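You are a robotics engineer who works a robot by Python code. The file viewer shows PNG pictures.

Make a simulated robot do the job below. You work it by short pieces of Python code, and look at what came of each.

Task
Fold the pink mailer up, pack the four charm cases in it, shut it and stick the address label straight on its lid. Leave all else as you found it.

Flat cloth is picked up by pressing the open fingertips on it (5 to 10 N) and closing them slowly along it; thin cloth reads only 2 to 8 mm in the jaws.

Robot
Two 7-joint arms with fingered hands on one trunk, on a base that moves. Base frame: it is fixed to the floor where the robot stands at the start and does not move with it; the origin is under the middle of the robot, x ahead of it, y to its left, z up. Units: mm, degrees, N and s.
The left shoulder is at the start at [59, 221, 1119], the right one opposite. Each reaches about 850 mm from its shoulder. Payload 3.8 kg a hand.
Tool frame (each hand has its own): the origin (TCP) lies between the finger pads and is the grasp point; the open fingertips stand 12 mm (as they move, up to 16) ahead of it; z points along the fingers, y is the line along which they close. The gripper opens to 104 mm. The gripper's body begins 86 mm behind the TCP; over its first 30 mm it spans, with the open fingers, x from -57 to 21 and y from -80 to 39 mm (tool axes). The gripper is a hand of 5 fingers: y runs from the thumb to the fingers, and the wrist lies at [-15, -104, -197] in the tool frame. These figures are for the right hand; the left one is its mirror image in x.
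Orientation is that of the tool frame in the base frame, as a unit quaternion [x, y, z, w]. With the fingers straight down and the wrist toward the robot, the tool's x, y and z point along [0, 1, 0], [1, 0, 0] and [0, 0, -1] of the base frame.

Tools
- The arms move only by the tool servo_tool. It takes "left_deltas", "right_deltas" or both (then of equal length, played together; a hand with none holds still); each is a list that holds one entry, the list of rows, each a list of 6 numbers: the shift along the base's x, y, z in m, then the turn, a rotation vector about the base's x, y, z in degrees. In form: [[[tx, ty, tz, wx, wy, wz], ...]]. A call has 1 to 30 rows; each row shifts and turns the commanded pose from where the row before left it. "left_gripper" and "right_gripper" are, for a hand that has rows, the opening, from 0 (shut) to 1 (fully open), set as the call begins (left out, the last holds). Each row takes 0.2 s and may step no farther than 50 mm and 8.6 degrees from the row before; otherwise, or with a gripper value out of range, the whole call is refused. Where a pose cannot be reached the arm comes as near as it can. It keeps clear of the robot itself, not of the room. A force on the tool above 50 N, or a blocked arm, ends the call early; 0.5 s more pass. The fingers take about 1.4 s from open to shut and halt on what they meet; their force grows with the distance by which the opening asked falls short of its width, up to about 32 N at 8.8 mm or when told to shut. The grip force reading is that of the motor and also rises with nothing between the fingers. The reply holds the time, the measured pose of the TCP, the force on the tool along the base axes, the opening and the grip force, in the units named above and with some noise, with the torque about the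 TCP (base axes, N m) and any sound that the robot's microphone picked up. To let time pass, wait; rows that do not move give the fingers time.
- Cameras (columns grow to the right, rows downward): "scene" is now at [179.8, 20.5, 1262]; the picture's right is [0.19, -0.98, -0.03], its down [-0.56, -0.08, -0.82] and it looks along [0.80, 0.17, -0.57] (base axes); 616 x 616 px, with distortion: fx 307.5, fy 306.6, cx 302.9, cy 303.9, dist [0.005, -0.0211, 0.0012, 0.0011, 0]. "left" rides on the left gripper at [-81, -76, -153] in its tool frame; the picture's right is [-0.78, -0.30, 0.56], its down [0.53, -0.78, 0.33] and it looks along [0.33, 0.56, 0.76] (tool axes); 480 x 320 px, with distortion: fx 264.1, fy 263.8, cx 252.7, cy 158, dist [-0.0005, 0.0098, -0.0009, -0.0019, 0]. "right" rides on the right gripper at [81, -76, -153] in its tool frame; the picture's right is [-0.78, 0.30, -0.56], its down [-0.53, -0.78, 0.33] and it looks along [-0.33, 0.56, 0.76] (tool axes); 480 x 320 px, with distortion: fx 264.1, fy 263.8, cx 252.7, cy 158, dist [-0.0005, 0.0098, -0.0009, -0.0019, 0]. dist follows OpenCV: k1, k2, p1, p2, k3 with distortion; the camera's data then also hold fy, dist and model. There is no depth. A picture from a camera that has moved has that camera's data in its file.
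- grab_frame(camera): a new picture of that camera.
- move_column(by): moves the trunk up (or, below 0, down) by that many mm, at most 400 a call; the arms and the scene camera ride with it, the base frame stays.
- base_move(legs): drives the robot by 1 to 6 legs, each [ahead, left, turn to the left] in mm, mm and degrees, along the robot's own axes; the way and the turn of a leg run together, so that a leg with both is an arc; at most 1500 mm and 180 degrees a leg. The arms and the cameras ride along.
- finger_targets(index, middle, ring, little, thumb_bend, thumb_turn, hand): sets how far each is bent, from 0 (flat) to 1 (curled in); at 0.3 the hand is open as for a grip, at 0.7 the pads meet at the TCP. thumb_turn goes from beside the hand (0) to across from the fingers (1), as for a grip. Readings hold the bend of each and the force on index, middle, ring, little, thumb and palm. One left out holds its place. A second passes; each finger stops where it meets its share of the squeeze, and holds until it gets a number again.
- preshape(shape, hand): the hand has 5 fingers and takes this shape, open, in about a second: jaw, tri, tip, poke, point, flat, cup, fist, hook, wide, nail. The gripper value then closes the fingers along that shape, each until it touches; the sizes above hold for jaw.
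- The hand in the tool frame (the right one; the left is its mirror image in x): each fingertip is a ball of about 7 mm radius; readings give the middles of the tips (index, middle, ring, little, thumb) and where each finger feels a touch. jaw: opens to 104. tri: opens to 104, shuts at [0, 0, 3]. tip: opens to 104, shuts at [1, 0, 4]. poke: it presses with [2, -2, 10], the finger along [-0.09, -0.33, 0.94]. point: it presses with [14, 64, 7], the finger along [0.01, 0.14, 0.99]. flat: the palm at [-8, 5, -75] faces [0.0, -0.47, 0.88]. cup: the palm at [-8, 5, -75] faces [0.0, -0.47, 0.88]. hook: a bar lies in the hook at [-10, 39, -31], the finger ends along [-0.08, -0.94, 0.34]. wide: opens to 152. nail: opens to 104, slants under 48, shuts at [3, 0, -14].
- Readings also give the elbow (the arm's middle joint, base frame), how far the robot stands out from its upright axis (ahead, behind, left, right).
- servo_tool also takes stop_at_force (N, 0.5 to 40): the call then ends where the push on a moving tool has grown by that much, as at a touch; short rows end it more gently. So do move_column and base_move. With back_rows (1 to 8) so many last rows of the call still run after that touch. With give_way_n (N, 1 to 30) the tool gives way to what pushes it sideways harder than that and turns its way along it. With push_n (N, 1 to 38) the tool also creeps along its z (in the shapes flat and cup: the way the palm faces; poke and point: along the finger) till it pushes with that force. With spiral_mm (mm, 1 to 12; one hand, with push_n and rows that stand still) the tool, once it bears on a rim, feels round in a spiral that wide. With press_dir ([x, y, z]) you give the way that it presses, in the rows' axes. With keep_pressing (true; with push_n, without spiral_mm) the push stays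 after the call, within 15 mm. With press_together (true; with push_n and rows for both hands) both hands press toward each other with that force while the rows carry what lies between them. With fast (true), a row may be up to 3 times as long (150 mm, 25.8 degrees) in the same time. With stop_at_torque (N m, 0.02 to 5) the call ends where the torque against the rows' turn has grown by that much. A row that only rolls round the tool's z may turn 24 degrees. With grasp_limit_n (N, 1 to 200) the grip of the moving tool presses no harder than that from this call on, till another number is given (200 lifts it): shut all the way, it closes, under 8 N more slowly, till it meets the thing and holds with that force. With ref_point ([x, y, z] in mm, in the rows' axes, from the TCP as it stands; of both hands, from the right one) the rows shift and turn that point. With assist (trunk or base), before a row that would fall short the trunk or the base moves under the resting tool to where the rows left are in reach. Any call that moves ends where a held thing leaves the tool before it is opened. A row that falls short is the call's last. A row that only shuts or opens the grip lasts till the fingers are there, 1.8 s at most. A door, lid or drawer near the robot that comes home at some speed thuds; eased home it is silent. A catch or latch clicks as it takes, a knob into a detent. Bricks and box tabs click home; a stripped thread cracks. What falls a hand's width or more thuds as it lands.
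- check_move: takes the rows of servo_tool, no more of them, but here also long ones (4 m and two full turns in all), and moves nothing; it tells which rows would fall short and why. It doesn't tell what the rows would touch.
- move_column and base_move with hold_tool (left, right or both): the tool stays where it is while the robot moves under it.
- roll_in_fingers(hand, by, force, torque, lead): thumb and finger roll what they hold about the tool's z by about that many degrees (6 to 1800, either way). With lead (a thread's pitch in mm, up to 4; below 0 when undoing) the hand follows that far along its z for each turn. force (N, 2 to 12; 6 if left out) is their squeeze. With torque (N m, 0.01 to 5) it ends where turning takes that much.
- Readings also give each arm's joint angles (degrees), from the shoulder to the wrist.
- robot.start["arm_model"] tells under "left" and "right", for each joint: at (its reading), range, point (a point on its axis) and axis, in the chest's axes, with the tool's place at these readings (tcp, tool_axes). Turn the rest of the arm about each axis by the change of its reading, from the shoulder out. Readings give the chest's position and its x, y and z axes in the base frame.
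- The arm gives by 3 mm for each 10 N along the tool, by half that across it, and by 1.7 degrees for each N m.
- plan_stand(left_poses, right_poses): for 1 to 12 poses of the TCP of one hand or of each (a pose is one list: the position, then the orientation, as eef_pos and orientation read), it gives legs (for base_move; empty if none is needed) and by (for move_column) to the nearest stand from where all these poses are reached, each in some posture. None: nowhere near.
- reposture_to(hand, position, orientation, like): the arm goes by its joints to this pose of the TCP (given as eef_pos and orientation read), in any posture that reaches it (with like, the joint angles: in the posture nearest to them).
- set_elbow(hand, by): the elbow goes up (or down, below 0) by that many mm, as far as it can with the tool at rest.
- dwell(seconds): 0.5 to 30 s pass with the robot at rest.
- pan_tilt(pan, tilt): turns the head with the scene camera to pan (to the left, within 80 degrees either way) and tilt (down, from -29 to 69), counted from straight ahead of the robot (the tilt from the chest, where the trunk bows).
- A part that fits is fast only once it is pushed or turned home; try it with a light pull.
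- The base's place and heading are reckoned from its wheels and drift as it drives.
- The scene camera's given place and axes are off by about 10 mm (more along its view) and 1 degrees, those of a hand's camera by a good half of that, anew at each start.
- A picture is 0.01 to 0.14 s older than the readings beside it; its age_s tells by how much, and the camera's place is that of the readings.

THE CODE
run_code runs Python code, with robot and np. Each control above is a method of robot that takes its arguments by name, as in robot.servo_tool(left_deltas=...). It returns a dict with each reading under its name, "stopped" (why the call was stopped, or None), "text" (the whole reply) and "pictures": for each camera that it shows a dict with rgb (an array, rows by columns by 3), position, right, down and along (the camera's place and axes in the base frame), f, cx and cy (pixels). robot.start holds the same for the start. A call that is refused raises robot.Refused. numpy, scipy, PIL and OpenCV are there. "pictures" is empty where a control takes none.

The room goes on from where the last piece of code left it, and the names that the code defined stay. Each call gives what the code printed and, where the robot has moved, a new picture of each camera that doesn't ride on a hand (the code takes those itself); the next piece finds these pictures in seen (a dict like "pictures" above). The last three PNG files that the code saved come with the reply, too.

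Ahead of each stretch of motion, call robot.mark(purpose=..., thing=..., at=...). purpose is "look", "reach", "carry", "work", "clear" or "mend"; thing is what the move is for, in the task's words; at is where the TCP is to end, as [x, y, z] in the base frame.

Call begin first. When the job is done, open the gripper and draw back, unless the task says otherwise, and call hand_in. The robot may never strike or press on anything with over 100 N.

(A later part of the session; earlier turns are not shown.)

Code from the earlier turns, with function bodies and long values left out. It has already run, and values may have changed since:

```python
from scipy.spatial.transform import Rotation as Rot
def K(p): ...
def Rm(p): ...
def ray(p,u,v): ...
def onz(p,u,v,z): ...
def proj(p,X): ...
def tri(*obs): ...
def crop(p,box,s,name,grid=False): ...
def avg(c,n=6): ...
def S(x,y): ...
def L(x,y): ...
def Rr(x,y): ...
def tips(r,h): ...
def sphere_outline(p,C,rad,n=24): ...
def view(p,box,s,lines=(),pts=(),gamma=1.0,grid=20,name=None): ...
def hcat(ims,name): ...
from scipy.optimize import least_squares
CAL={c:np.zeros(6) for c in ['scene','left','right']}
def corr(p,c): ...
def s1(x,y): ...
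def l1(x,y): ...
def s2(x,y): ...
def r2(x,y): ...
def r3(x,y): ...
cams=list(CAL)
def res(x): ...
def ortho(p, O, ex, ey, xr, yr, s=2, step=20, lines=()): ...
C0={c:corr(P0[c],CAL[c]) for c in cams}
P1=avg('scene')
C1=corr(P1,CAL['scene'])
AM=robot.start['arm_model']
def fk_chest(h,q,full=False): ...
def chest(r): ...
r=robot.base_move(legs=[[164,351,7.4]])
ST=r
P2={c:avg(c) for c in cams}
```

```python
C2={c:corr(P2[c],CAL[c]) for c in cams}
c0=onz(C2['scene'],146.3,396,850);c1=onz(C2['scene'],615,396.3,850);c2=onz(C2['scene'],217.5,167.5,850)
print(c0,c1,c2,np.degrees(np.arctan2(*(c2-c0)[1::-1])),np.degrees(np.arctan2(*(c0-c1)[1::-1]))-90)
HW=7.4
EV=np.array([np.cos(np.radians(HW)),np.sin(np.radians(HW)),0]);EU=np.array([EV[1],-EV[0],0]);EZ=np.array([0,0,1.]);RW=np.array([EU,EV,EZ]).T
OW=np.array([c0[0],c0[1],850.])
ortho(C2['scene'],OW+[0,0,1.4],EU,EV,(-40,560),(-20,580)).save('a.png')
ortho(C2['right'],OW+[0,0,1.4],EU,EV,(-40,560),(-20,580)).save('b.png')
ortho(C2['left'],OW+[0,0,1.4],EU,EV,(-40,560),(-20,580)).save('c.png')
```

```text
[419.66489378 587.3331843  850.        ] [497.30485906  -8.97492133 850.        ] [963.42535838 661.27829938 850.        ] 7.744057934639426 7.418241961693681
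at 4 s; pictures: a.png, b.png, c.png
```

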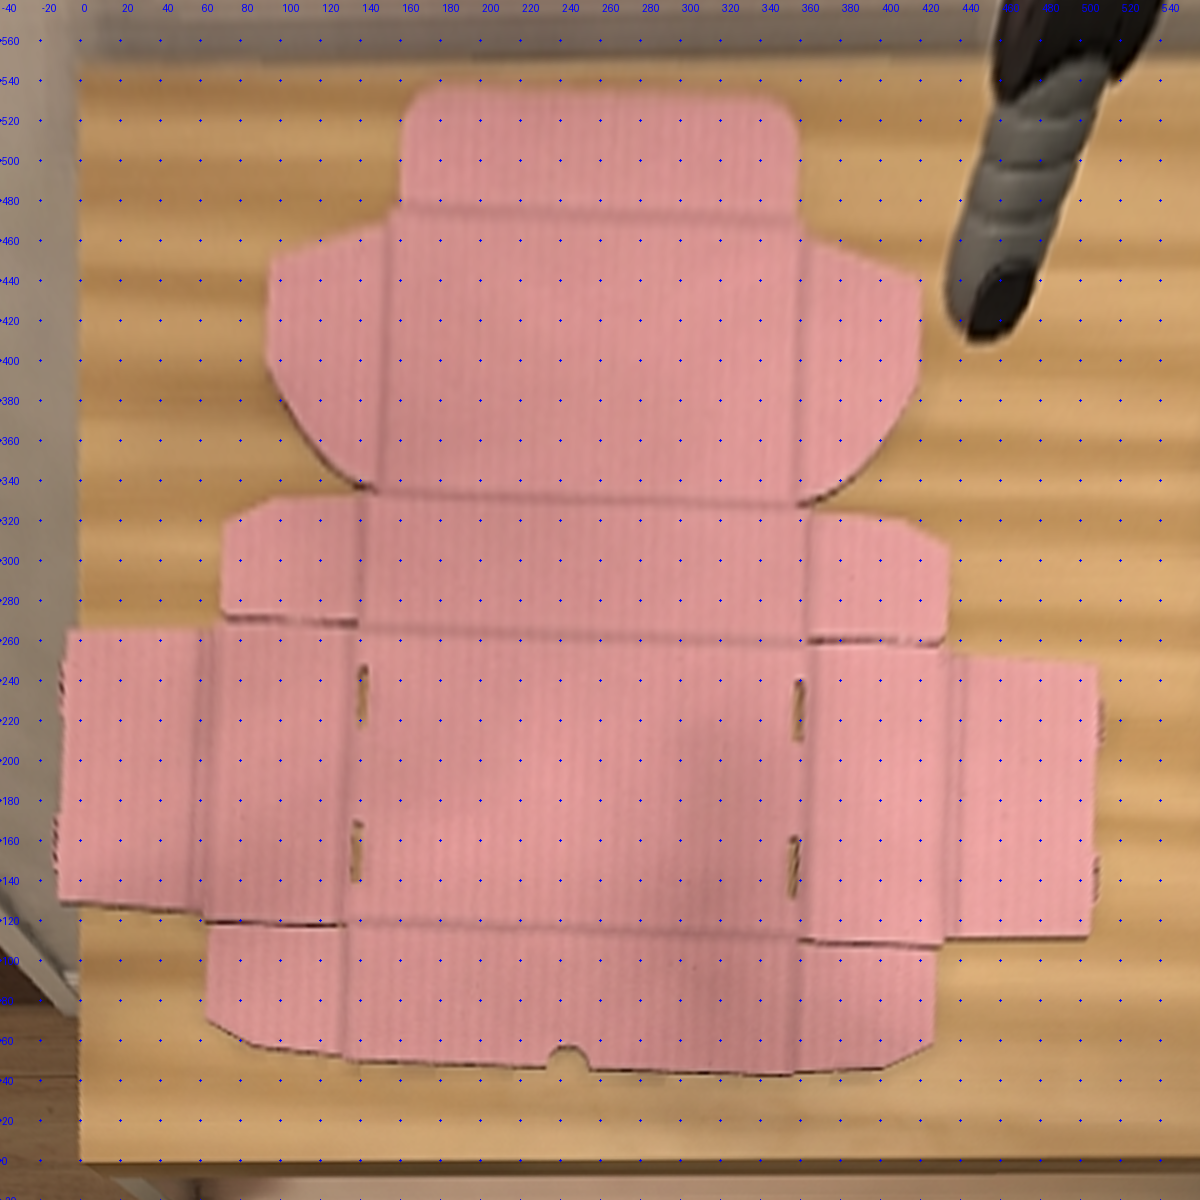

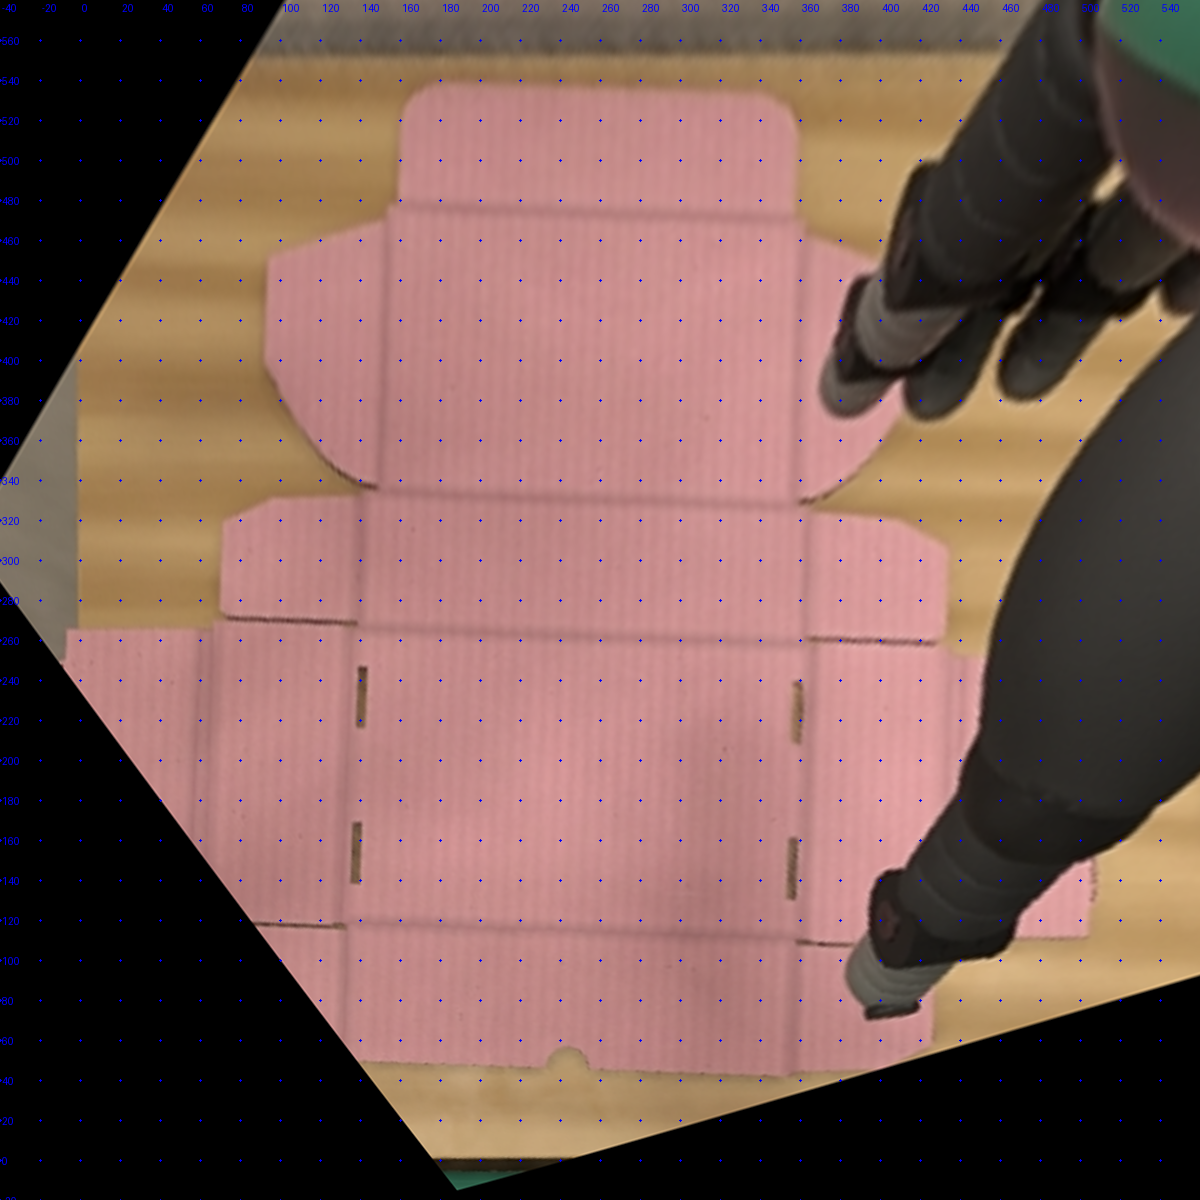

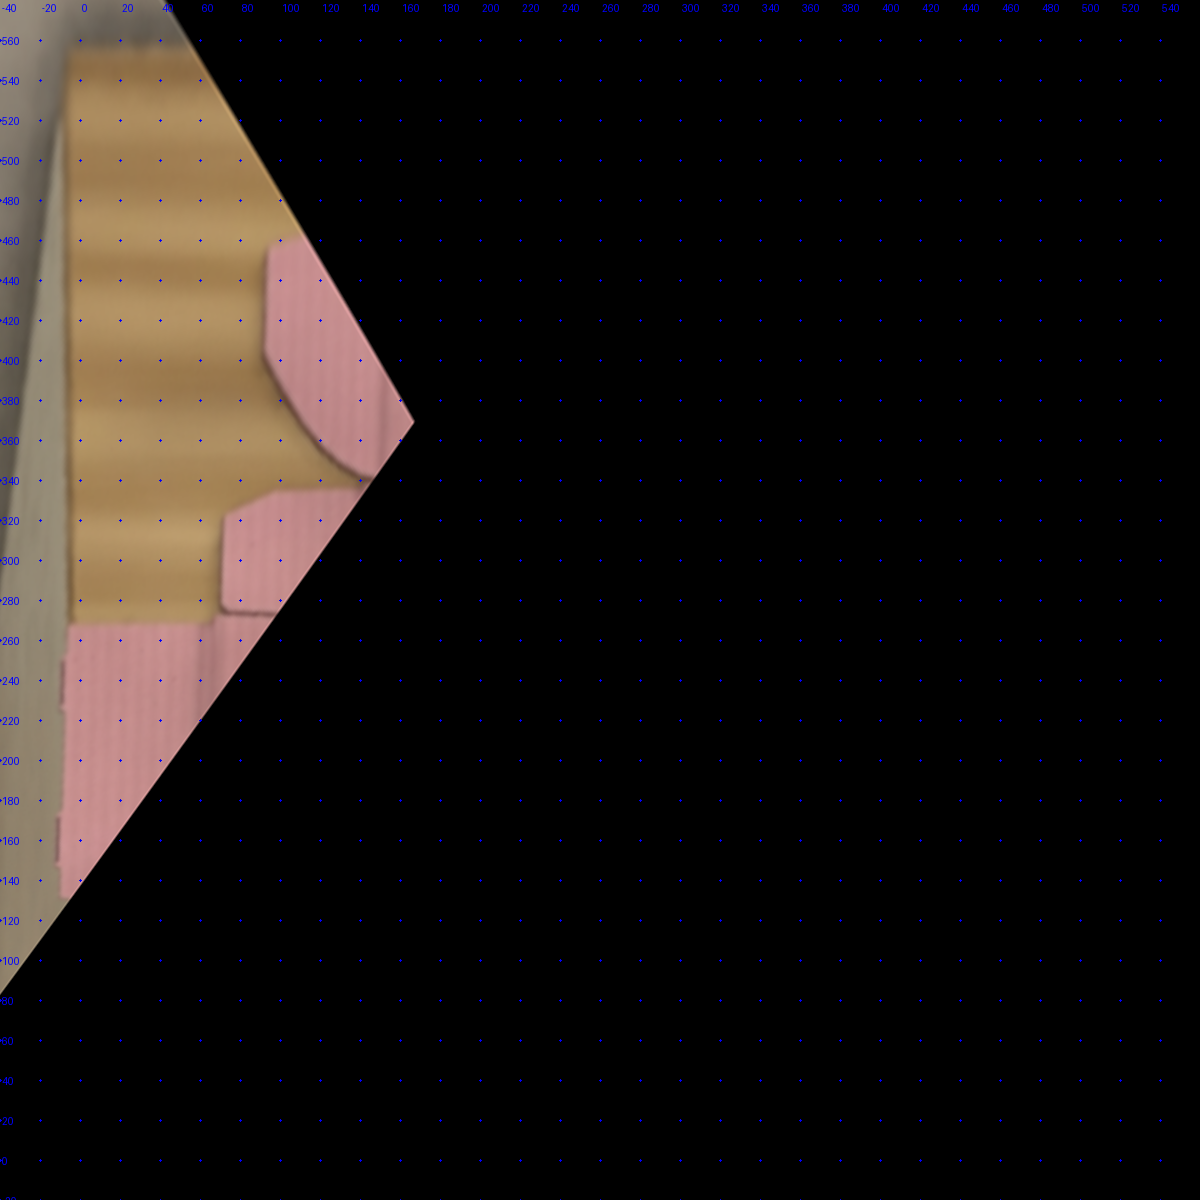

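```python
from scipy.spatial.transform import Slerp
from scipy.interpolate import PchipInterpolator
def W2B(p): return OW+RW@np.array(p,float)
def B2W(p): return (np.array(p,float)-OW)@RW
R0W=np.array([[-1,0,0],[0,1,0],[0,0,-1.]]).T
def ori(yaw=0,pitch=0,roll=0):
    # in W; yaw ccw, pitch: tool z tilts toward tool y; roll about the horizontal forward axis (+: wrist leans to the hand's right)
    return Rot.from_euler('z',yaw,degrees=True).as_matrix()@Rot.from_euler('y',roll,degrees=True).as_matrix()@Rot.from_euler('x',pitch,degrees=True).as_matrix()@R0W
def meas(h,r=None):
    r=r or ST
    return B2W(r[h+'_eef_pos']),RW.T@Rot.from_quat(r[h+'_orientation']).as_matrix()
CMD={h:meas(h) for h in('left','right')}
def sync(h): CMD[h]=meas(h)
def at(p,R,ref=(0,0,0)): return (np.array(p,float)-R@np.array(ref,float),R)
def path(h,wps,step=35,ang=7.5,ref=(0,0,0),n=None,start=None,smooth=True):
    ref=np.array(ref,float);wps=[start or CMD[h]]+list(wps)
    P=np.array([p+R@ref for p,R in wps]);Rs=Rot.from_matrix(np.array([R for p,R in wps]))
    steps=np.broadcast_to(step,len(wps)-1)
    seg=[max(np.linalg.norm(P[i+1]-P[i])/steps[i],np.linalg.norm(wps[i+1][0]-wps[i][0])/42,np.degrees((Rs[i+1]*Rs[i].inv()).magnitude())/ang,1e-3) for i in range(len(P)-1)]
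    s=np.r_[0,np.cumsum(seg)];N=n or max(1,int(np.ceil(s[-1]-1e-6)))
    while True:
        t=np.linspace(0,s[-1],N+1)[1:];t[-1]=s[-1]
        pp=PchipInterpolator(s,P)(t) if smooth else np.array([np.interp(t,s,P[:,k]) for k in range(3)]).T
        RR=Slerp(s,Rs)(t).as_matrix();out=[(p-R@ref,R) for p,R in zip(pp,RR)]
        d=np.array(rows(wps[0],out))
        if np.linalg.norm(d[:,:3],axis=1).max()<.0495 and np.linalg.norm(d[:,3:],axis=1).max()<8.5: return out
        N+=1
def rows(st,ps):
    o=[];p0,R0=st
    for p,R in ps:
        o.append([float(v) for v in np.r_[RW@(p-p0)/1000,RW@np.degrees(Rot.from_matrix(R@R0.T).as_rotvec())]]);p0,R0=p,R
    return o
def mk(left=None,right=None):
    kw={};n=max(len(x) for x in(left,right) if x is not None)
    for h,x in(('left',left),('right',right)):
        if x is not None: kw[h+'_deltas']=[rows(CMD[h],list(x)+[x[-1]]*(n-len(x)))]
    return kw
def check(left=None,right=None):
    r=robot.check_move(**mk(left,right));print('CHECK',r['text']);return r
def wtips(h,r=None):
    r=r or ST;p,R=meas(h,r);return p+np.array(r[h+'_fingertips'])@R.T
KNOWN=None
def report(r,hs=('left','right')):
    print('t',r.get('t'),'stopped:',r['stopped'])
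    for l in r['text'].split('\n'):
        k=l.split(':')[0]
        if not(k.startswith('left_') or k.startswith('right_') or k in('t','trunk travel left (down, up)','robot x, y, heading','stands out','chest position','chest axes','head pan, tilt')) or 'touch' in k or 'mean' in k: print('  >',l)
    for h in hs:
        p,R=meas(h,r);e=np.degrees(Rot.from_matrix(R@CMD[h][1].T).as_rotvec())
        print(h,'W',p.round(1),'err',(p-CMD[h][0]).round(1),e.round(1),'F',(np.array(r[h+'_contact_force'])@RW).round(1),'w',r[h+'_width'],'ff',r[h+'_finger forces'],'q',np.round(r[h+'_joint angles']).astype(int))
def go(left=None,right=None,quiet=False,**kw):
    global ST
    r=robot.servo_tool(**mk(left,right),**kw);ST=r
    for h,x in(('left',left),('right',right)):
        if x is not None: CMD[h]=x[-1]
    if not quiet: report(r,[h for h,x in(('left',left),('right',right)) if x is not None] )
    if r['stopped']:
        for h,x in(('left',left),('right',right)):
            if x is not None: sync(h)
    return r
def mark(purpose,thing,p): robot.mark(purpose=purpose,thing=thing,at=[float(v) for v in W2B(p).round()])
mark('reach','pink mailer',[-90,-60,0])
ST=robot.preshape(shape='flat',hand='left');report(ST)
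print(ST['left_fingertips'],ST['left_bend'])
print(CMD)
```

```text
t 4.9 stopped: None
left W [-143.1  172.6  217. ] err [ 2.4 -1.   0.7] [0.1 0.1 0. ] F [ 0.3  0.4 -0.3] w 96.2 ff [0.0, 0.0, 0.0, 0.0, 0.0, 0.0] q [  50   51    2  119   57 -112   23]
right W [284.9 118.  254.4] err [ 0.  -1.2  2.1] [0.1 0.1 0. ] F [0.  0.3 0.6] w 103.6 ff [0.0, 0.1, 0.0, 0.0, 0.1, 0.0] q [  98   39  -52  126 -109  115 -107]
[[-10.8, 92.9, -19.9], [10.5, 101.4, -13.9], [31.6, 92.2, -18.1], [53.7, 72.4, -32.0], [-46.8, 52.8, -45.4]] [0.04, 0.04, 0.05, 0.05, 0.32, 0.1]
{'left': (array([-145.51690882,  173.6231221 ,  216.3       ]), array([[-0.99998823,  0.00467045,  0.001316  ],
       [ 0.00466847,  0.99998797, -0.00150504],
       [-0.00132301, -0.00149888, -0.999998  ]])), 'right': (array([284.86323482, 119.23909904, 252.3       ]), array([[-9.99985118e-01,  4.66970944e-03,  2.82104289e-03],
       [ 4.66919464e-03,  9.99989081e-01, -1.89043614e-04],
       [-2.82189487e-03, -1.75868802e-04, -9.99996003e-01]]))}
at 5 s; pictures: scene
```

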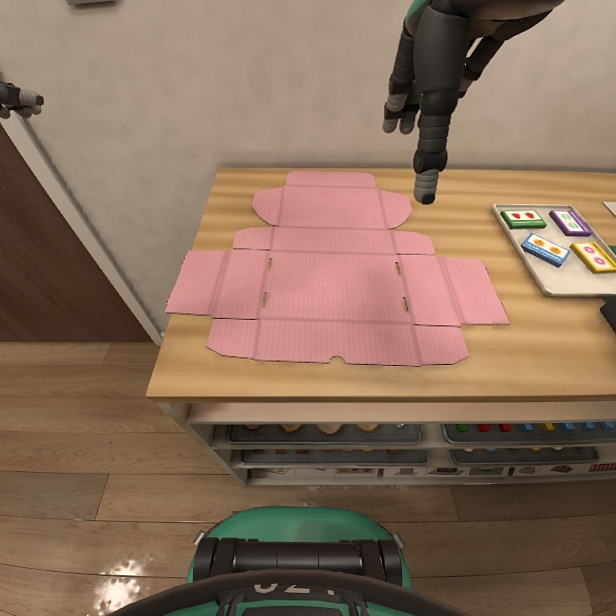

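```python
def snap(cs=('scene',),n=4):
    global PIC
    PIC={c:corr(avg(c,n),CAL[c]) for c in cs};return PIC
p=snap()['scene']
print([B2W(onz(p,*uv,850)).round(1) for uv in [(146.0,395.6),(615,396.0),(217.5,167.5)]])
sync('left');sync('right')
LIT=np.array([53.7,72.4,-32.])
Rf=ori(-78,28,0)
pl=path('left',[at((-75,5,70),ori(-60,22),LIT),at((-35,-18,-14),Rf,LIT),at((10,-19,-24),Rf,LIT)],ref=LIT,step=[40,30,20])
Rh=ori(88,0,-10)
print(Rh.round(2))
pr=path('right',[at((300,185,70),Rh),at((299,193,28),Rh)],step=[25,14],n=len(pl))
print(len(pl),len(pr))
r=check(pl,pr)
print(r.keys())
```

```text
[array([0.3, 0.2, 0. ]), array([602.4,   0. ,   0. ]), array([ -2.6, 549.3,   0. ])]
[[-0.03 -1.    0.01]
 [-0.98  0.03  0.17]
 [-0.17  0.   -0.98]]
15 15
CHECK left hand would fall short: row 4, 5, 6, 7 (row 4: joint 4 at its end (1 is at the shoulder); short by 29.0 mm and 5.0 degrees; another posture of the arm reaches the last pose; with assist the robot looks for a place from which the rows are in reach)
right hand would fall short: row 8, 9, 10, 11, 12 (row 8: joint 7 at its end (1 is at the shoulder); short by 11.0 mm and 5.0 degrees; another posture of the arm reaches the last pose; with assist the robot looks for a place from which the rows are in reach)
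left fingertips at the last pose, as now bent (base frame): [[350.0, 532.0, 825.0], [373.0, 530.0, 823.0], [390.0, 547.0, 822.0], [403.0, 577.0, 825.0], [300.0, 565.0, 828.0]]
right fingertips at the last pose, as now bent (base frame): [[639.0, 373.0, 873.0], [656.0, 375.0, 875.0], [672.0, 377.0, 882.0], [684.0, 376.0, 904.0], [656.0, 257.0, 876.0]]
dict_keys(['stopped', 'text', 'left hand would fall short', 'right hand would fall short', 'left fingertips at the last pose, as now bent (base frame)', 'right fingertips at the last pose, as now bent (base frame)', 'pictures'])
at 5 s; pictures: scene
```

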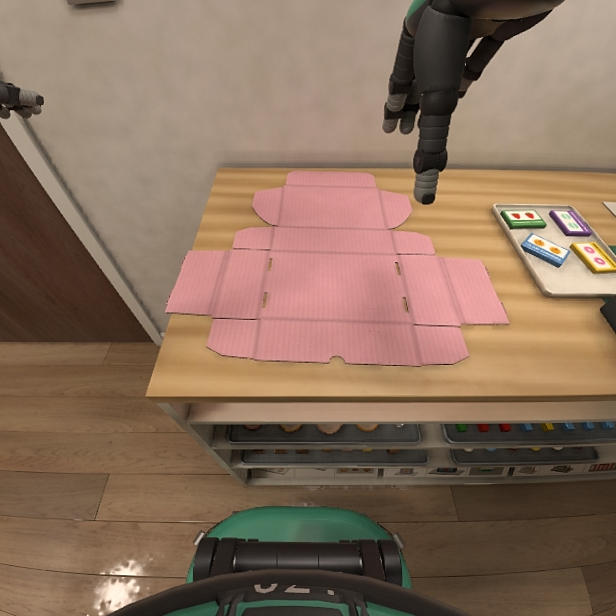

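```python
def fkW(h,q,dz=0,full=False):
    c,Rc=chest(ST);c=c+[0,0,dz];T,Rt,P,A=fk_chest(h,q,True)
    o=(B2W(c+Rc@T),RW.T@Rc@Rt)
    return o+([B2W(c+Rc@p) for p in P],[RW.T@Rc@a for a in A]) if full else o
def ik(h,pose,q0,dz=0,w=0.02,center=0.0):
    rg=np.array(AM[h]['range']);mid=rg.mean(1);q0=np.clip(q0,rg[:,0]+.1,rg[:,1]-.1)
    def f(q):
        p,R=fkW(h,q,dz);return np.r_[p-pose[0],3*np.degrees(Rot.from_matrix(R@pose[1].T).as_rotvec()),w*(q-q0),center*((q-mid)/(rg[:,1]-mid))**3]
    s=least_squares(f,q0,bounds=(rg[:,0],rg[:,1]),xtol=1e-4,ftol=1e-5);return s.x,float(np.linalg.norm(s.fun[:6]))
def iks(h,pose,dz=0,seeds=None):
    for q0 in seeds or [[40,30,-20,90,60,-60,30],[40,30,-20,90,-110,60,-140],[40,30,-20,90,-110,60,140]]:
        q,e=ik(h,pose,np.array(q0,float),dz,w=.002,center=1.)
        print('  ',q.round().astype(int),round(e,1),'elbow',fkW(h,q,dz,True)[2][3].round())
print('shoulders',fkW('left',ST['left_joint angles'],0,True)[2][1],fkW('right',ST['right_joint angles'],0,True)[2][1])
MID=np.array([10.5,101.4,-13.9])
tests=[('right','hold0',at((299,193,10),Rh)),('right','hold1',at((140,125,10),ori(90,0,-20))),
('right','side flat',at((480,130,15),ori(90,10),MID*[-1,1,1])),('right','pinch',at((340,130,30),ori(90,0))),
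('right','case',at((705,350,15),ori(0,0))),('right','label',at((725,25,73),ori(0,90))),('right','label2',at((230,80,75),ori(0,80))),
('left','front',at((10,-19,-24),Rf,LIT)),('left','back',at((-10,265,-15),ori(-85,28),MID)),('left','pinch',at((-22,120,30),ori(-90,0)))]
for h,n,po in tests:
    print(h,n);iks(h,po)
```

```text
shoulders [ -28.6388357  -242.83508892  269.76464773] [ 413.54443533 -244.43625711  269.76465021]
right hold0
   [ 64  51 -57 107  88 -66 -46] 0.0 elbow [624. -70. 164.]
   [ 137   41 -147  120 -113   11 -172] 49.5 elbow [592. -45. 389.]
   [ 75  54 -71 107 -86  59 134] 0.0 elbow [634. -65. 197.]
right hold1
   [ 69  34 -71 119  58 -62 -17] 0.0 elbow [556. -20. 144.]
   [ 133   20 -134  119 -120   14 -153] 0.0 elbow [493.   3. 406.]
   [  48   24  -51  119 -131   77  151] 0.0 elbow [513. -61.  63.]
right side flat
   [ 25  73 -18  85 121 -88 -92] 0.0 elbow [ 690. -193.  185.]
   [ -35  135  -13   85 -162  -69 -139] 0.0 elbow [624. -81. 392.]
   [ 55  81 -57  85 -47  80  82] 0.0 elbow [ 699. -186.  233.]
right pinch
   [ 64  61 -55 113 102 -72 -47] 0.0 elbow [ 657. -103.  186.]
   [ 143   52 -147  133 -108   25 -172] 80.1 elbow [633. -86. 385.]
   [ 80  64 -75 113 -72  65 131] 0.0 elbow [ 665. -100.  226.]
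right case
   [ 68  53 -40  53  68 -60 -12] 0.0 elbow [637. -72. 188.]
   [ 104   63 -108   64  -90   39 -172] 20.1 elbow [661. -87. 273.]
   [  64   49  -28   53 -120   64  166] 0.0 elbow [627. -68. 172.]
right label
   [-25  12  50  99  -7  60  54] 0.0 elbow [ 498. -388.   28.]
   [ -44   32   37   99 -151  -65 -152] 0.0 elbow [ 583. -424.  111.]
   [-20   9  54  99 -16  62  61] 0.0 elbow [ 481. -370.   13.]
right label2
   [-11  24 -50 127  59  55 -77] 0.0 elbow [ 511. -327.    5.]
   [ -27   23  -16  133 -164  -23 -172] 111.0 elbow [ 520. -386.   36.]
   [   3   32  -63  127 -109  -68   96] 0.0 elbow [ 548. -262.    9.]
left front
   [-40  23  30 128 102 -83 -91] 0.0 elbow [-157. -428.   81.]
   [ -11  111  -47  128 -158  -41 -167] 0.0 elbow [-309. -193.  341.]
   [-42  26  29 128 -76  80  89] 0.0 elbow [-171. -428.   92.]
left back
   [ 51  39 -27  48 112 -91 -98] 0.0 elbow [-203.  -69.  110.]
   [  96   44 -139   48 -164  -77 -125] 0.0 elbow [-216.  -20.  234.]
   [ 65  49 -66  48 -38  81  74] 0.0 elbow [-230.  -62.  157.]
left pinch
   [ 53  70 -45 113 108 -74 -56] 0.0 elbow [-296. -146.  199.]
   [ 144   62 -147  136 -112   38 -172] 105.8 elbow [-279. -116.  355.]
   [ 73  74 -67 113 -67  68 121] 0.0 elbow [-302. -143.  232.]
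at 5 s; pictures: none, as the robot has not moved
```

```python
def repost(h,pose,like):
    global ST
    ST=robot.reposture_to(hand=h,position=[float(v) for v in W2B(pose[0])],orientation=[float(v) for v in Rot.from_matrix(RW@pose[1]).as_quat()],like=[float(v) for v in like])
    CMD[h]=pose;report(ST,[h])
po=at((299,190,95),Rh)
q,e=ik('right',po,np.array([60,50,-50,110,88,-72,-46.]));print(q.round(),e)
q0=np.array(ST['right_joint angles'])
for t in np.linspace(0,1,7):print(fkW('right',q0+(q-q0)*t)[0].round())
mark('reach','pink mailer',po[0])
repost('right',po,q)
pl=path('left',[at((-85,130,120),ori(-58,18),LIT),at((-45,-12,5),Rf,LIT),at((10,-19,-24),Rf,LIT)],ref=LIT,step=[40,35,20])
pr=path('right',[at((299,193,30),Rh)],n=len(pl))
r=check(pl,pr)
```

```text
[ 68.  48. -47. 108.  90. -78. -41.] 0.0021719340538612604
[286. 118. 255.]
[165.  27. 269.]
[121.  -6. 407.]
[162. 117. 517.]
[233. 290. 445.]
[276. 327. 240.]
[299. 190.  95.]
t 10.0 stopped: None
right W [299.5 190.8  93.4] err [ 0.5  0.8 -1.6] [-0.1 -0.   0. ] F [ 0.4 -0.2 -0.1] w 103.8 ff [0.1, 0.1, 0.0, 0.0, 0.1, 0.0] q [ 68  48 -47 109  90 -78 -40]
CHECK every row is in reach
left fingertips at the last pose, as now bent (base frame): [[350.0, 532.0, 826.0], [374.0, 529.0, 831.0], [392.0, 545.0, 831.0], [403.0, 577.0, 827.0], [306.0, 565.0, 832.0]]
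right fingertips at the last pose, as now bent (base frame): [[639.0, 373.0, 876.0], [656.0, 375.0, 878.0], [671.0, 377.0, 885.0], [683.0, 376.0, 907.0], [656.0, 257.0, 878.0]]
at 10 s; pictures: scene
```

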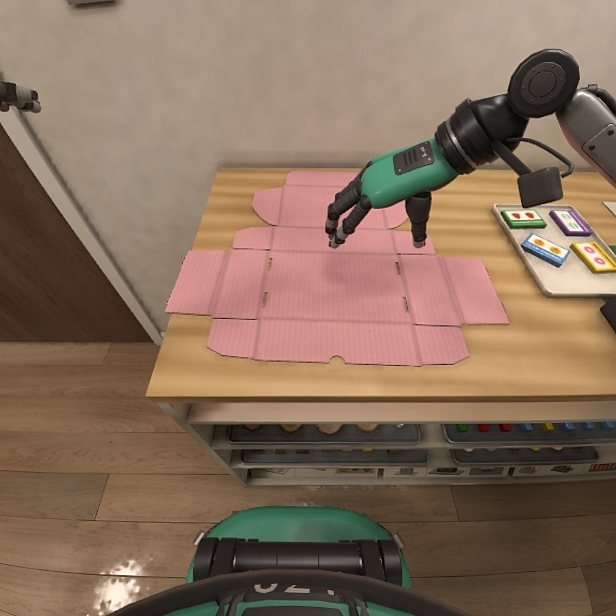

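```python
print(ST['left_fingertips'],ST['left_bend'])
view(snap()['scene'],(300,30,616,280),4,name='a.png',gamma=.7)
mark('reach','pink mailer',pr[-1][0])
r=go(pl,pr,right_gripper=0.6)
print(wtips('left').round(1),wtips('right').round(1),ST['right_fingertips'])
snap(cams);view(PIC['left'],(0,0,480,320),2,name='b.png');view(PIC['right'],(0,0,480,320),2,name='c.png')
```

```text
[[-11.2, 93.6, -20.7], [10.9, 106.1, -19.9], [32.9, 97.7, -23.8], [53.4, 73.2, -32.8], [-41.0, 57.4, -47.2]] [0.01, 0.0, 0.0, 0.03, 0.7, 0.0]
t 13.8 stopped: None
  > left joints allow a turn about the tool's z of: [140.0, -60.0]
  > right joints allow a turn about the tool's z of: [120.0, -150.0]
left W [-28.4 -81.1 -86.7] err [-1.8  0.6 -0.5] [-0.  -0.2  0.2] F [-0.3  0.4  0.5] w 0.1 ff [0.0, 0.1, 0.1, 0.0, 0.0, 0.0] q [-34  14  32 128  96 -93 -89]
right W [299.1 193.4  29.9] err [ 0.1  0.4 -0.1] [-0.1 -0.   0. ] F [ 0.3 -1.3  0.8] w 64.4 ff [0.1, 0.0, 0.1, 0.0, 0.1, 0.0] q [ 60  48 -48 107  86 -72 -45]
[[  45.   -76.6  -24.2]
 [  52.1  -52.7  -19.8]
 [  37.8  -33.1  -19.6]
 [   8.2  -18.5  -23.3]
 [   7.9 -115.1  -18. ]] [[261.5 189.8  24.7]
 [262.1 206.1  28.3]
 [260.5 221.   34.6]
 [261.9 234.2  48.4]
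 [338.4 192.4  26.4]] [[5.7, 37.5, 4.3], [-10.9, 37.5, 3.5], [-26.6, 39.6, -0.1], [-42.1, 38.6, -11.5], [0.3, -39.3, 3.5]]
at 14 s; pictures: scene, a.png, b.png, c.png
```

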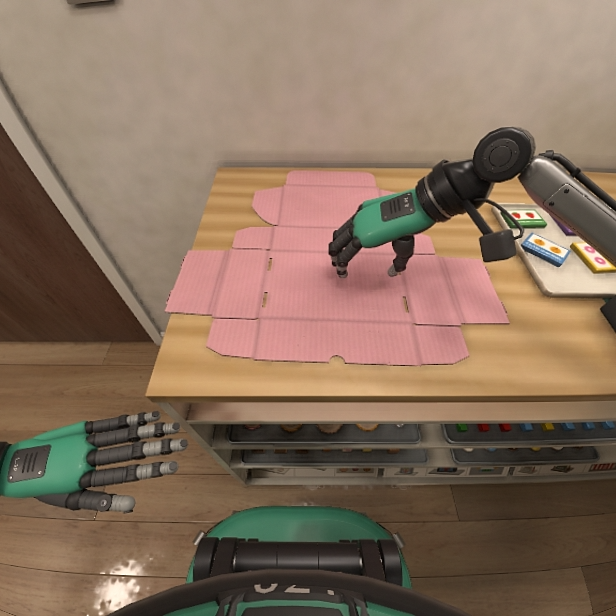

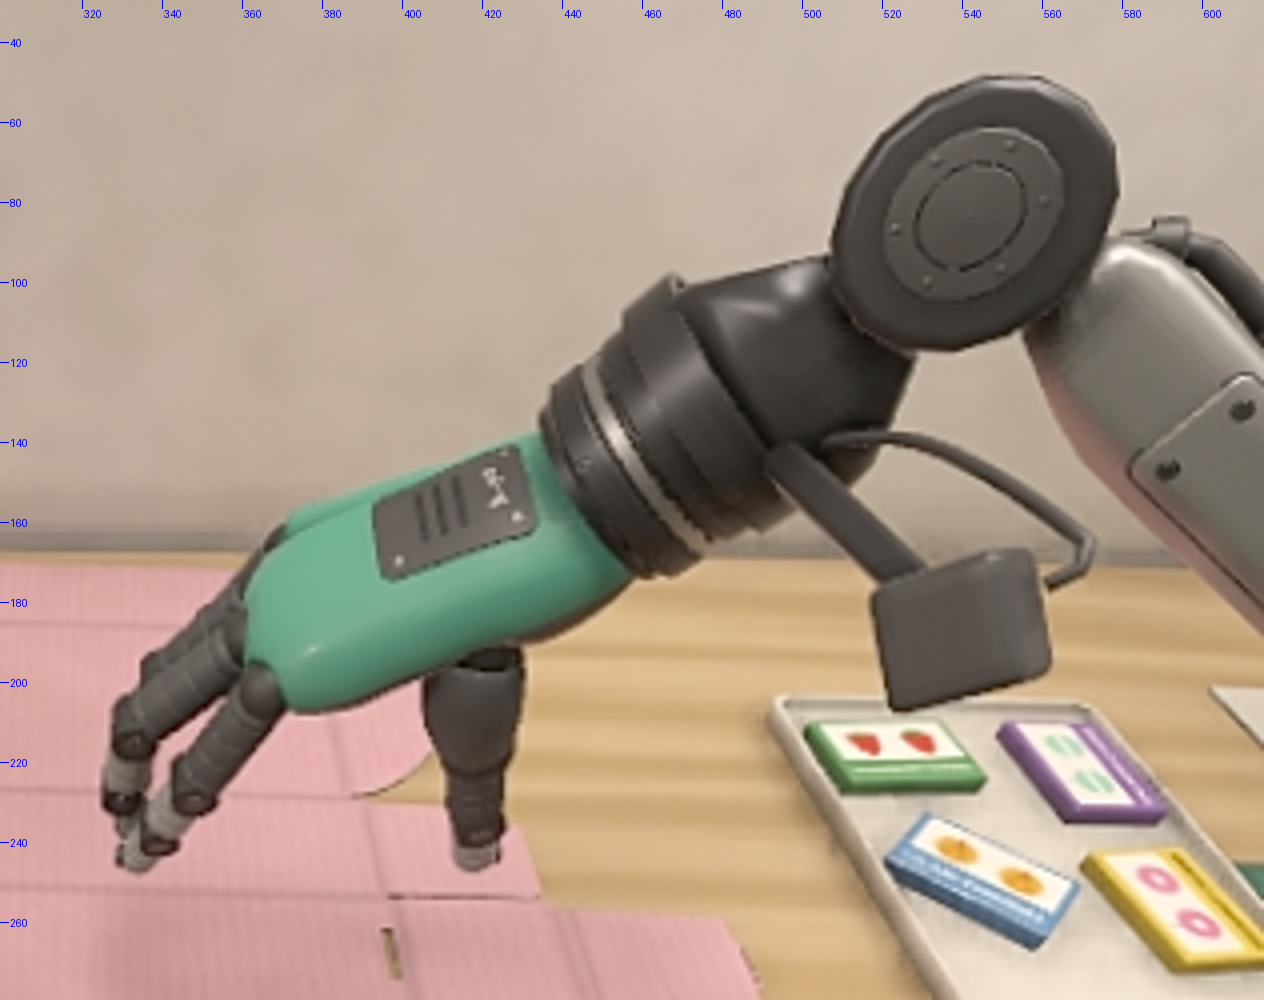

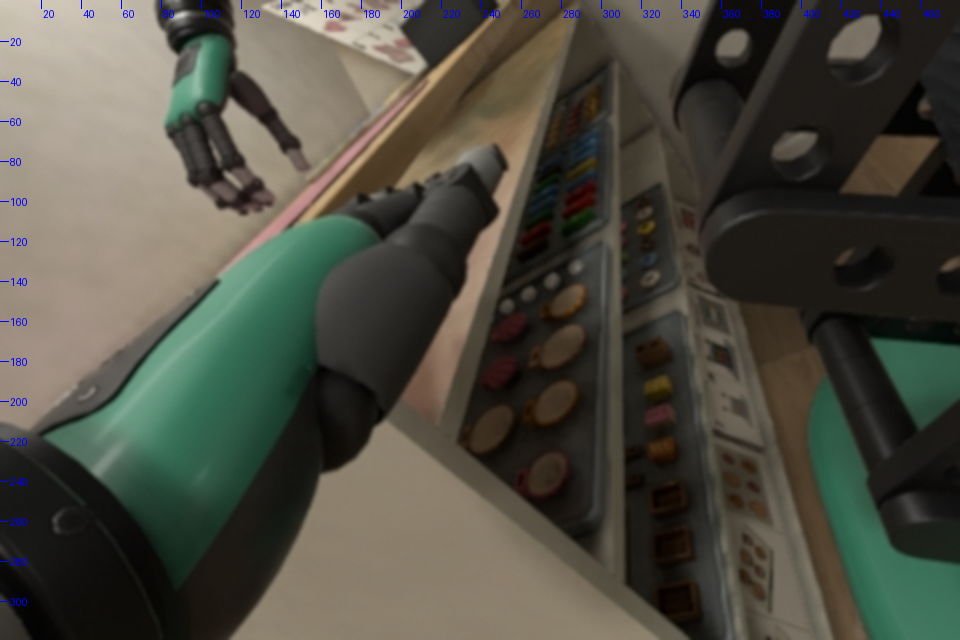

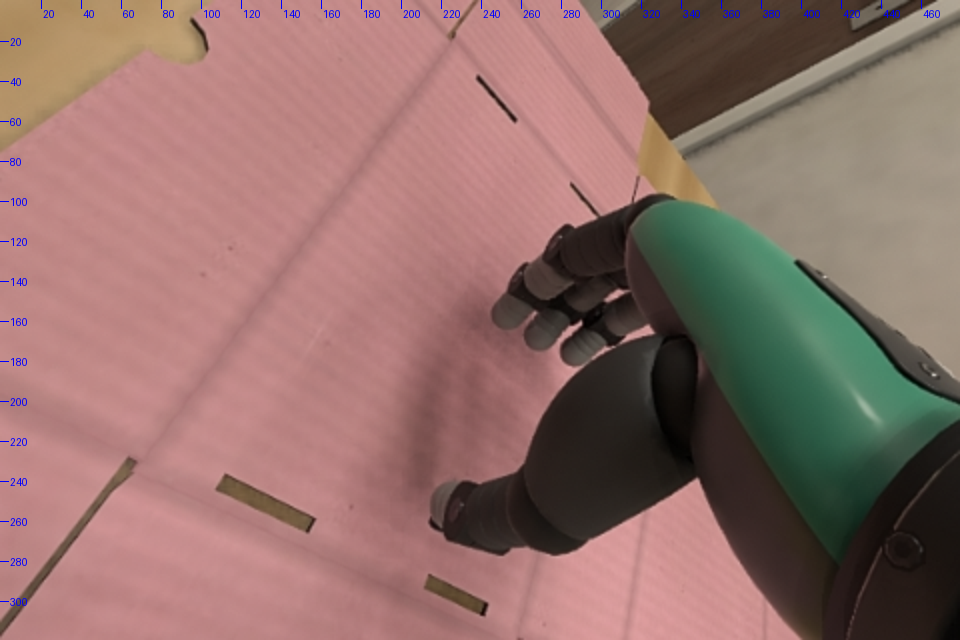

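```python
Rh=ori(88,1,-10)
pr=path('right',[at((299,193,7),Rh)],step=3)
mark('reach','pink mailer',(299,193,12))
r=go(right=pr,stop_at_force=5)
print(wtips('right').round(1))
```

```text
t 15.8 stopped: stopped in row 8 (right hand): the force on the tool changed by as much as was asked; the commanded pose now lies on the row's line, as far along as the tool got
  > right_touch: [[9.8, 40.9, 11.8], -, -, -, -]
  > right joints allow a turn about the tool's z of: [120.0, -150.0]
  > stopped in row 8 (right hand): the force on the tool changed by as much as was asked; the commanded pose now lies on the row's line, as far along as the tool got
right W [300.1 193.5  15.2] err [1.1 0.5 8.2] [ 0.  -0.3 -0.1] F [ 0.9 -0.3  1.5] w 64.5 ff [1.0, 0.0, 0.0, 0.1, 0.1, 0.0] q [ 58  48 -48 107  85 -70 -47]
[[262.4 189.9  10.4]
 [262.9 206.1  14.1]
 [261.4 221.   20.4]
 [263.  234.2  34.3]
 [339.3 192.5  11.2]]
at 16 s; pictures: scene
```

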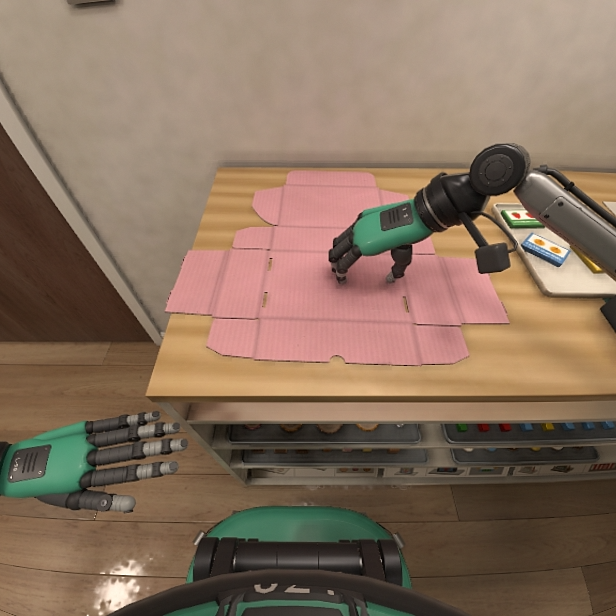

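```python
def blank_lines():
    Ls=[]
    def m(pts): 
        Ls.append(pts);Ls.append([(-a,b) for a,b in pts])
    m([(0,-142.5),(112.5,-142.5),(112.5,-140),(158,-138),(182,-124),(182,-77),(112.5,-77),(112.5,-140)])
    m([(0,-73),(115.5,-73),(115.5,73),(0,73)]);m([(115.5,-75),(185,-75),(185,75),(115.5,75)]);m([(185,-72),(257.5,-68),(257.5,68),(185,72)])
    m([(107,24),(111,24),(111,55),(107,55),(107,24)]);m([(107,-24),(111,-24),(111,-55),(107,-55),(107,-24)])
    m([(0,141.5),(112.5,141.5),(158,138),(182,124),(182,77),(112.5,77),(112.5,141.5)])
    m([(104,141.5),(104,285),(0,285)]);m([(104,280),(163,258),(164,210),(145,175),(125,152),(106,143)]);m([(100,285),(100,335),(87,349),(0,349)])
    return Ls
def R2(a): a=np.radians(a);return np.array([[np.cos(a),-np.sin(a)],[np.sin(a),np.cos(a)]])
def top(p,z=2,xr=(-200,420),yr=(-60,500),s=2,bp=None,step=20):
    ls=[] if bp is None else [(np.array(l)@R2(bp[2]).T+bp[:2]).tolist() for l in blank_lines()]
    return ortho(p,OW+[0,0,z],EU,EV,xr,yr,s,step,ls)
mark('work','pink mailer',(140,122,13))
p0=CMD['right'][0].copy();print(p0)
d=np.array([-158.6,-70,0])
pr=path('right',[(p0,Rh)],n=2)+path('right',[(p0+d*0.2,ori(88.4,1,-10))],step=12)
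r=go(right=pr,push_n=8,press_dir=[0,0,-1],keep_pressing=True)
print(wtips('right').round(1))
top(snap()['scene'],xr=(-60,540),yr=(-20,560),bp=[248.6+d[0]*.2,189.3+d[1]*.2,-1.6]).save('a.png')
```

```text
[300.05437331 193.50106314  15.2       ]
t 17.3 stopped: None
  > right_touch: [[8.9, 39.0, 12.1], -, -, -, [3.6, -45.0, 11.9]]
  > right joints allow a turn about the tool's z of: [120.0, -150.0]
right W [269.8 180.7  15.2] err [1.4 1.2 0. ] [ 0.5  0.3 -0.1] F [ 4.1  0.4 10.3] w 63.4 ff [6.8, 0.0, 0.1, 0.0, 3.2, 0.1] q [ 58  45 -50 110  82 -69 -42]
[[233.  176.8   9.8]
 [232.5 193.   14.6]
 [231.  207.9  21.1]
 [232.7 221.   35.1]
 [309.  181.1  12. ]]
at 17 s; pictures: scene, a.png
```

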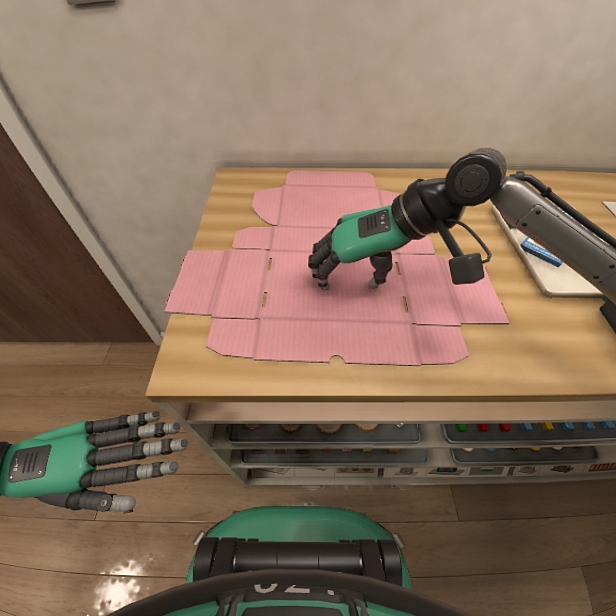

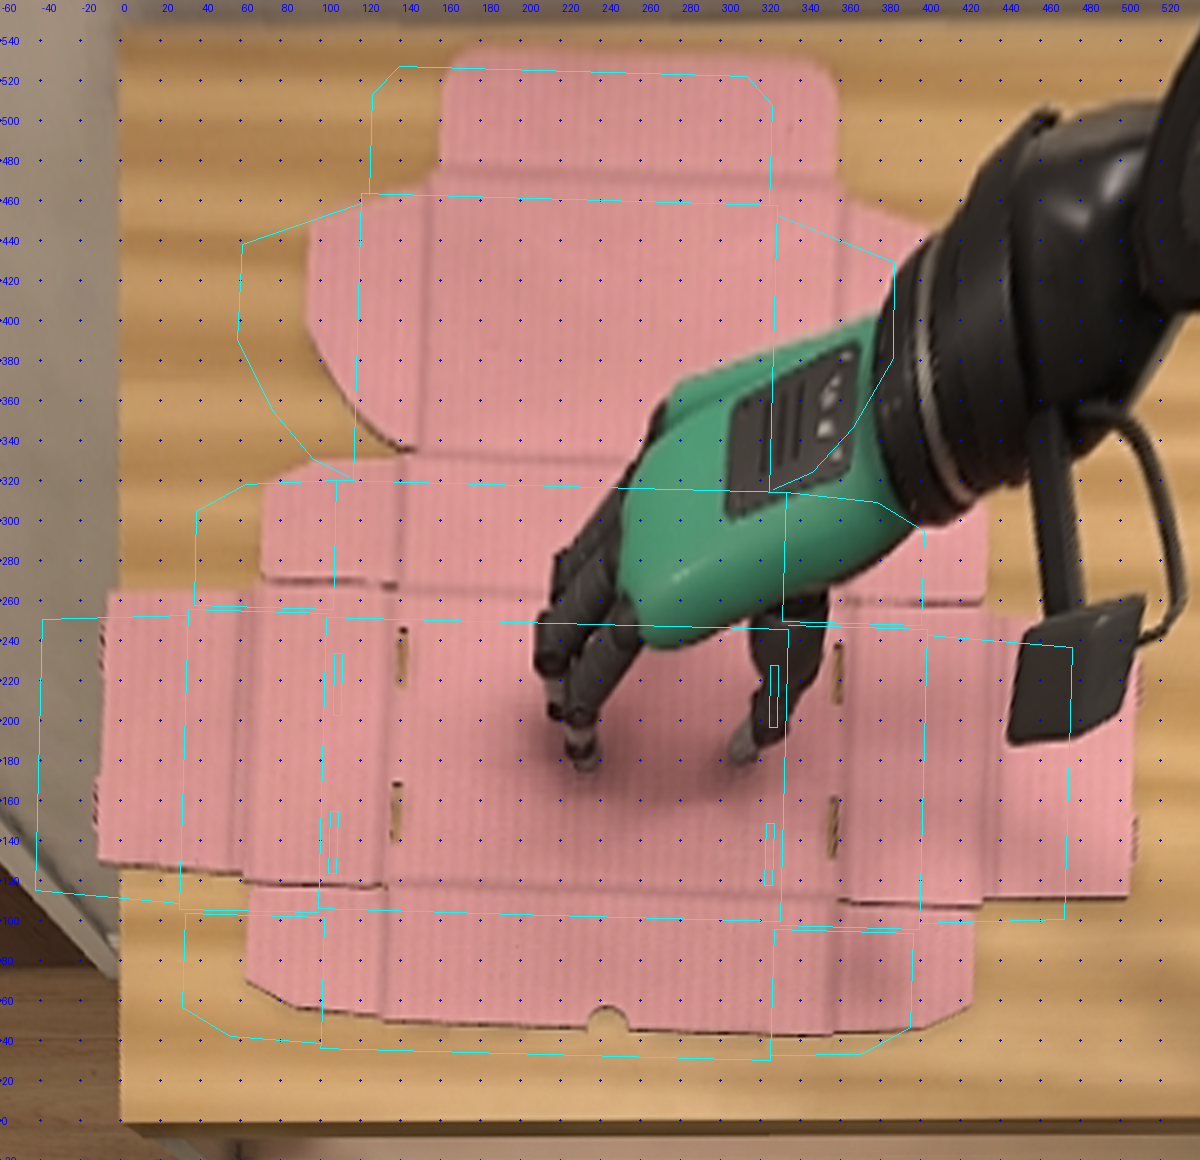

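```python
sync('right')
Rh=ori(88,0,-2)
mark('mend','pink mailer',(290,190,13))
pr=path('right',[at((274,183,22),ori(88,1,-8)),at((290,190,18),Rh),at((290,190,16),Rh)],step=[4,5,1])
r=go(right=pr,right_gripper=1.0,quiet=True)
r=go(right=path('right',[CMD['right']],n=3),push_n=8,press_dir=[0,0,-1],keep_pressing=True)
print(wtips('right').round(1),ST['right_fingertips'])
```

```text
t 20.0 stopped: None
  > left_mean force: [-0.16, -0.03, 0.26]
  > right_mean force: [-0.18, -1.09, 5.53]
  > right_touch: [-, [-7.5, 61.8, 10.7], -, -, [1.0, -60.2, 9.0]]
  > right joints allow a turn about the tool's z of: [120.0, -140.0]
right W [286.6 188.9  12.2] err [-3.4 -1.1 -3.8] [-0.2  0.7  0.6] F [ 0.5 -0.3  5.2] w 98.6 ff [0.0, 5.8, 0.0, 0.1, 0.3, 0.0] q [ 60  43 -49 100  89 -76 -45]
[[227.6 184.4   9.7]
 [227.6 202.   10. ]
 [228.  217.5  13.8]
 [230.9 233.3  33.2]
 [346.4 187.5  10.7]] [[6.1, 58.9, 3.0], [-11.5, 59.3, 3.3], [-27.2, 59.4, 0.0], [-43.6, 57.1, -19.0], [-0.1, -59.8, 0.8]]
at 20 s; pictures: scene
```

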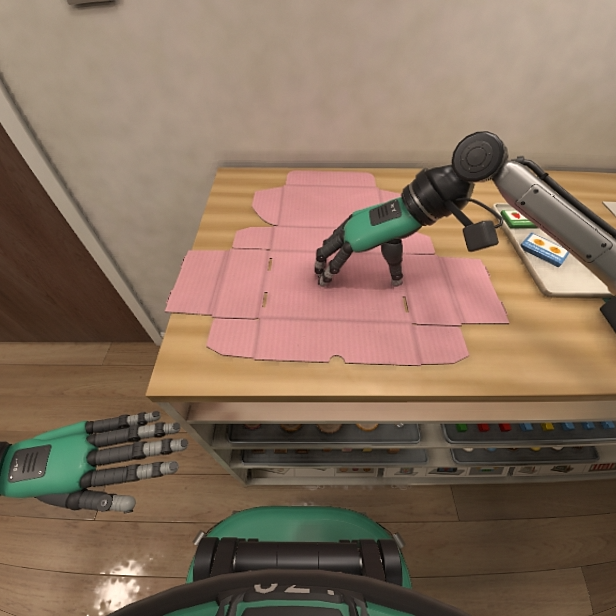

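```python
CMD['right']=(meas('right')[0],Rh)
p0=CMD['right'][0].copy()
mark('work','pink mailer',p0+d)
pr=path('right',[(p0+d*0.25,ori(88.6,0,-2))],step=11)
r=go(right=pr,push_n=9,press_dir=[0,0,-1],keep_pressing=True)
print(wtips('right').round(1))
top(snap()['scene'],xr=(-100,500),yr=(-40,540),bp=[248.6+d[0]*.25,189.3+d[1]*.25,-1.4]).save('a.png')
```

```text
t 21.3 stopped: None
  > right_touch: [-, [-5.6, 63.3, 12.2], -, -, -]
  > right joints allow a turn about the tool's z of: [180.0, -150.0]
right W [249.6 172.6  12.4] err [2.6 1.2 0.2] [-0.2  0.9 -0.3] F [4.  1.5 8.4] w 97.1 ff [0.0, 8.6, 0.0, 0.1, 0.0, 0.0] q [ 60  40 -51 104  85 -75 -39]
[[190.6 168.3  10.2]
 [189.9 185.6   9.8]
 [191.1 201.5  14.2]
 [194.2 217.2  33.7]
 [308.9 170.6  10.1]]
at 22 s; pictures: scene, a.png
```

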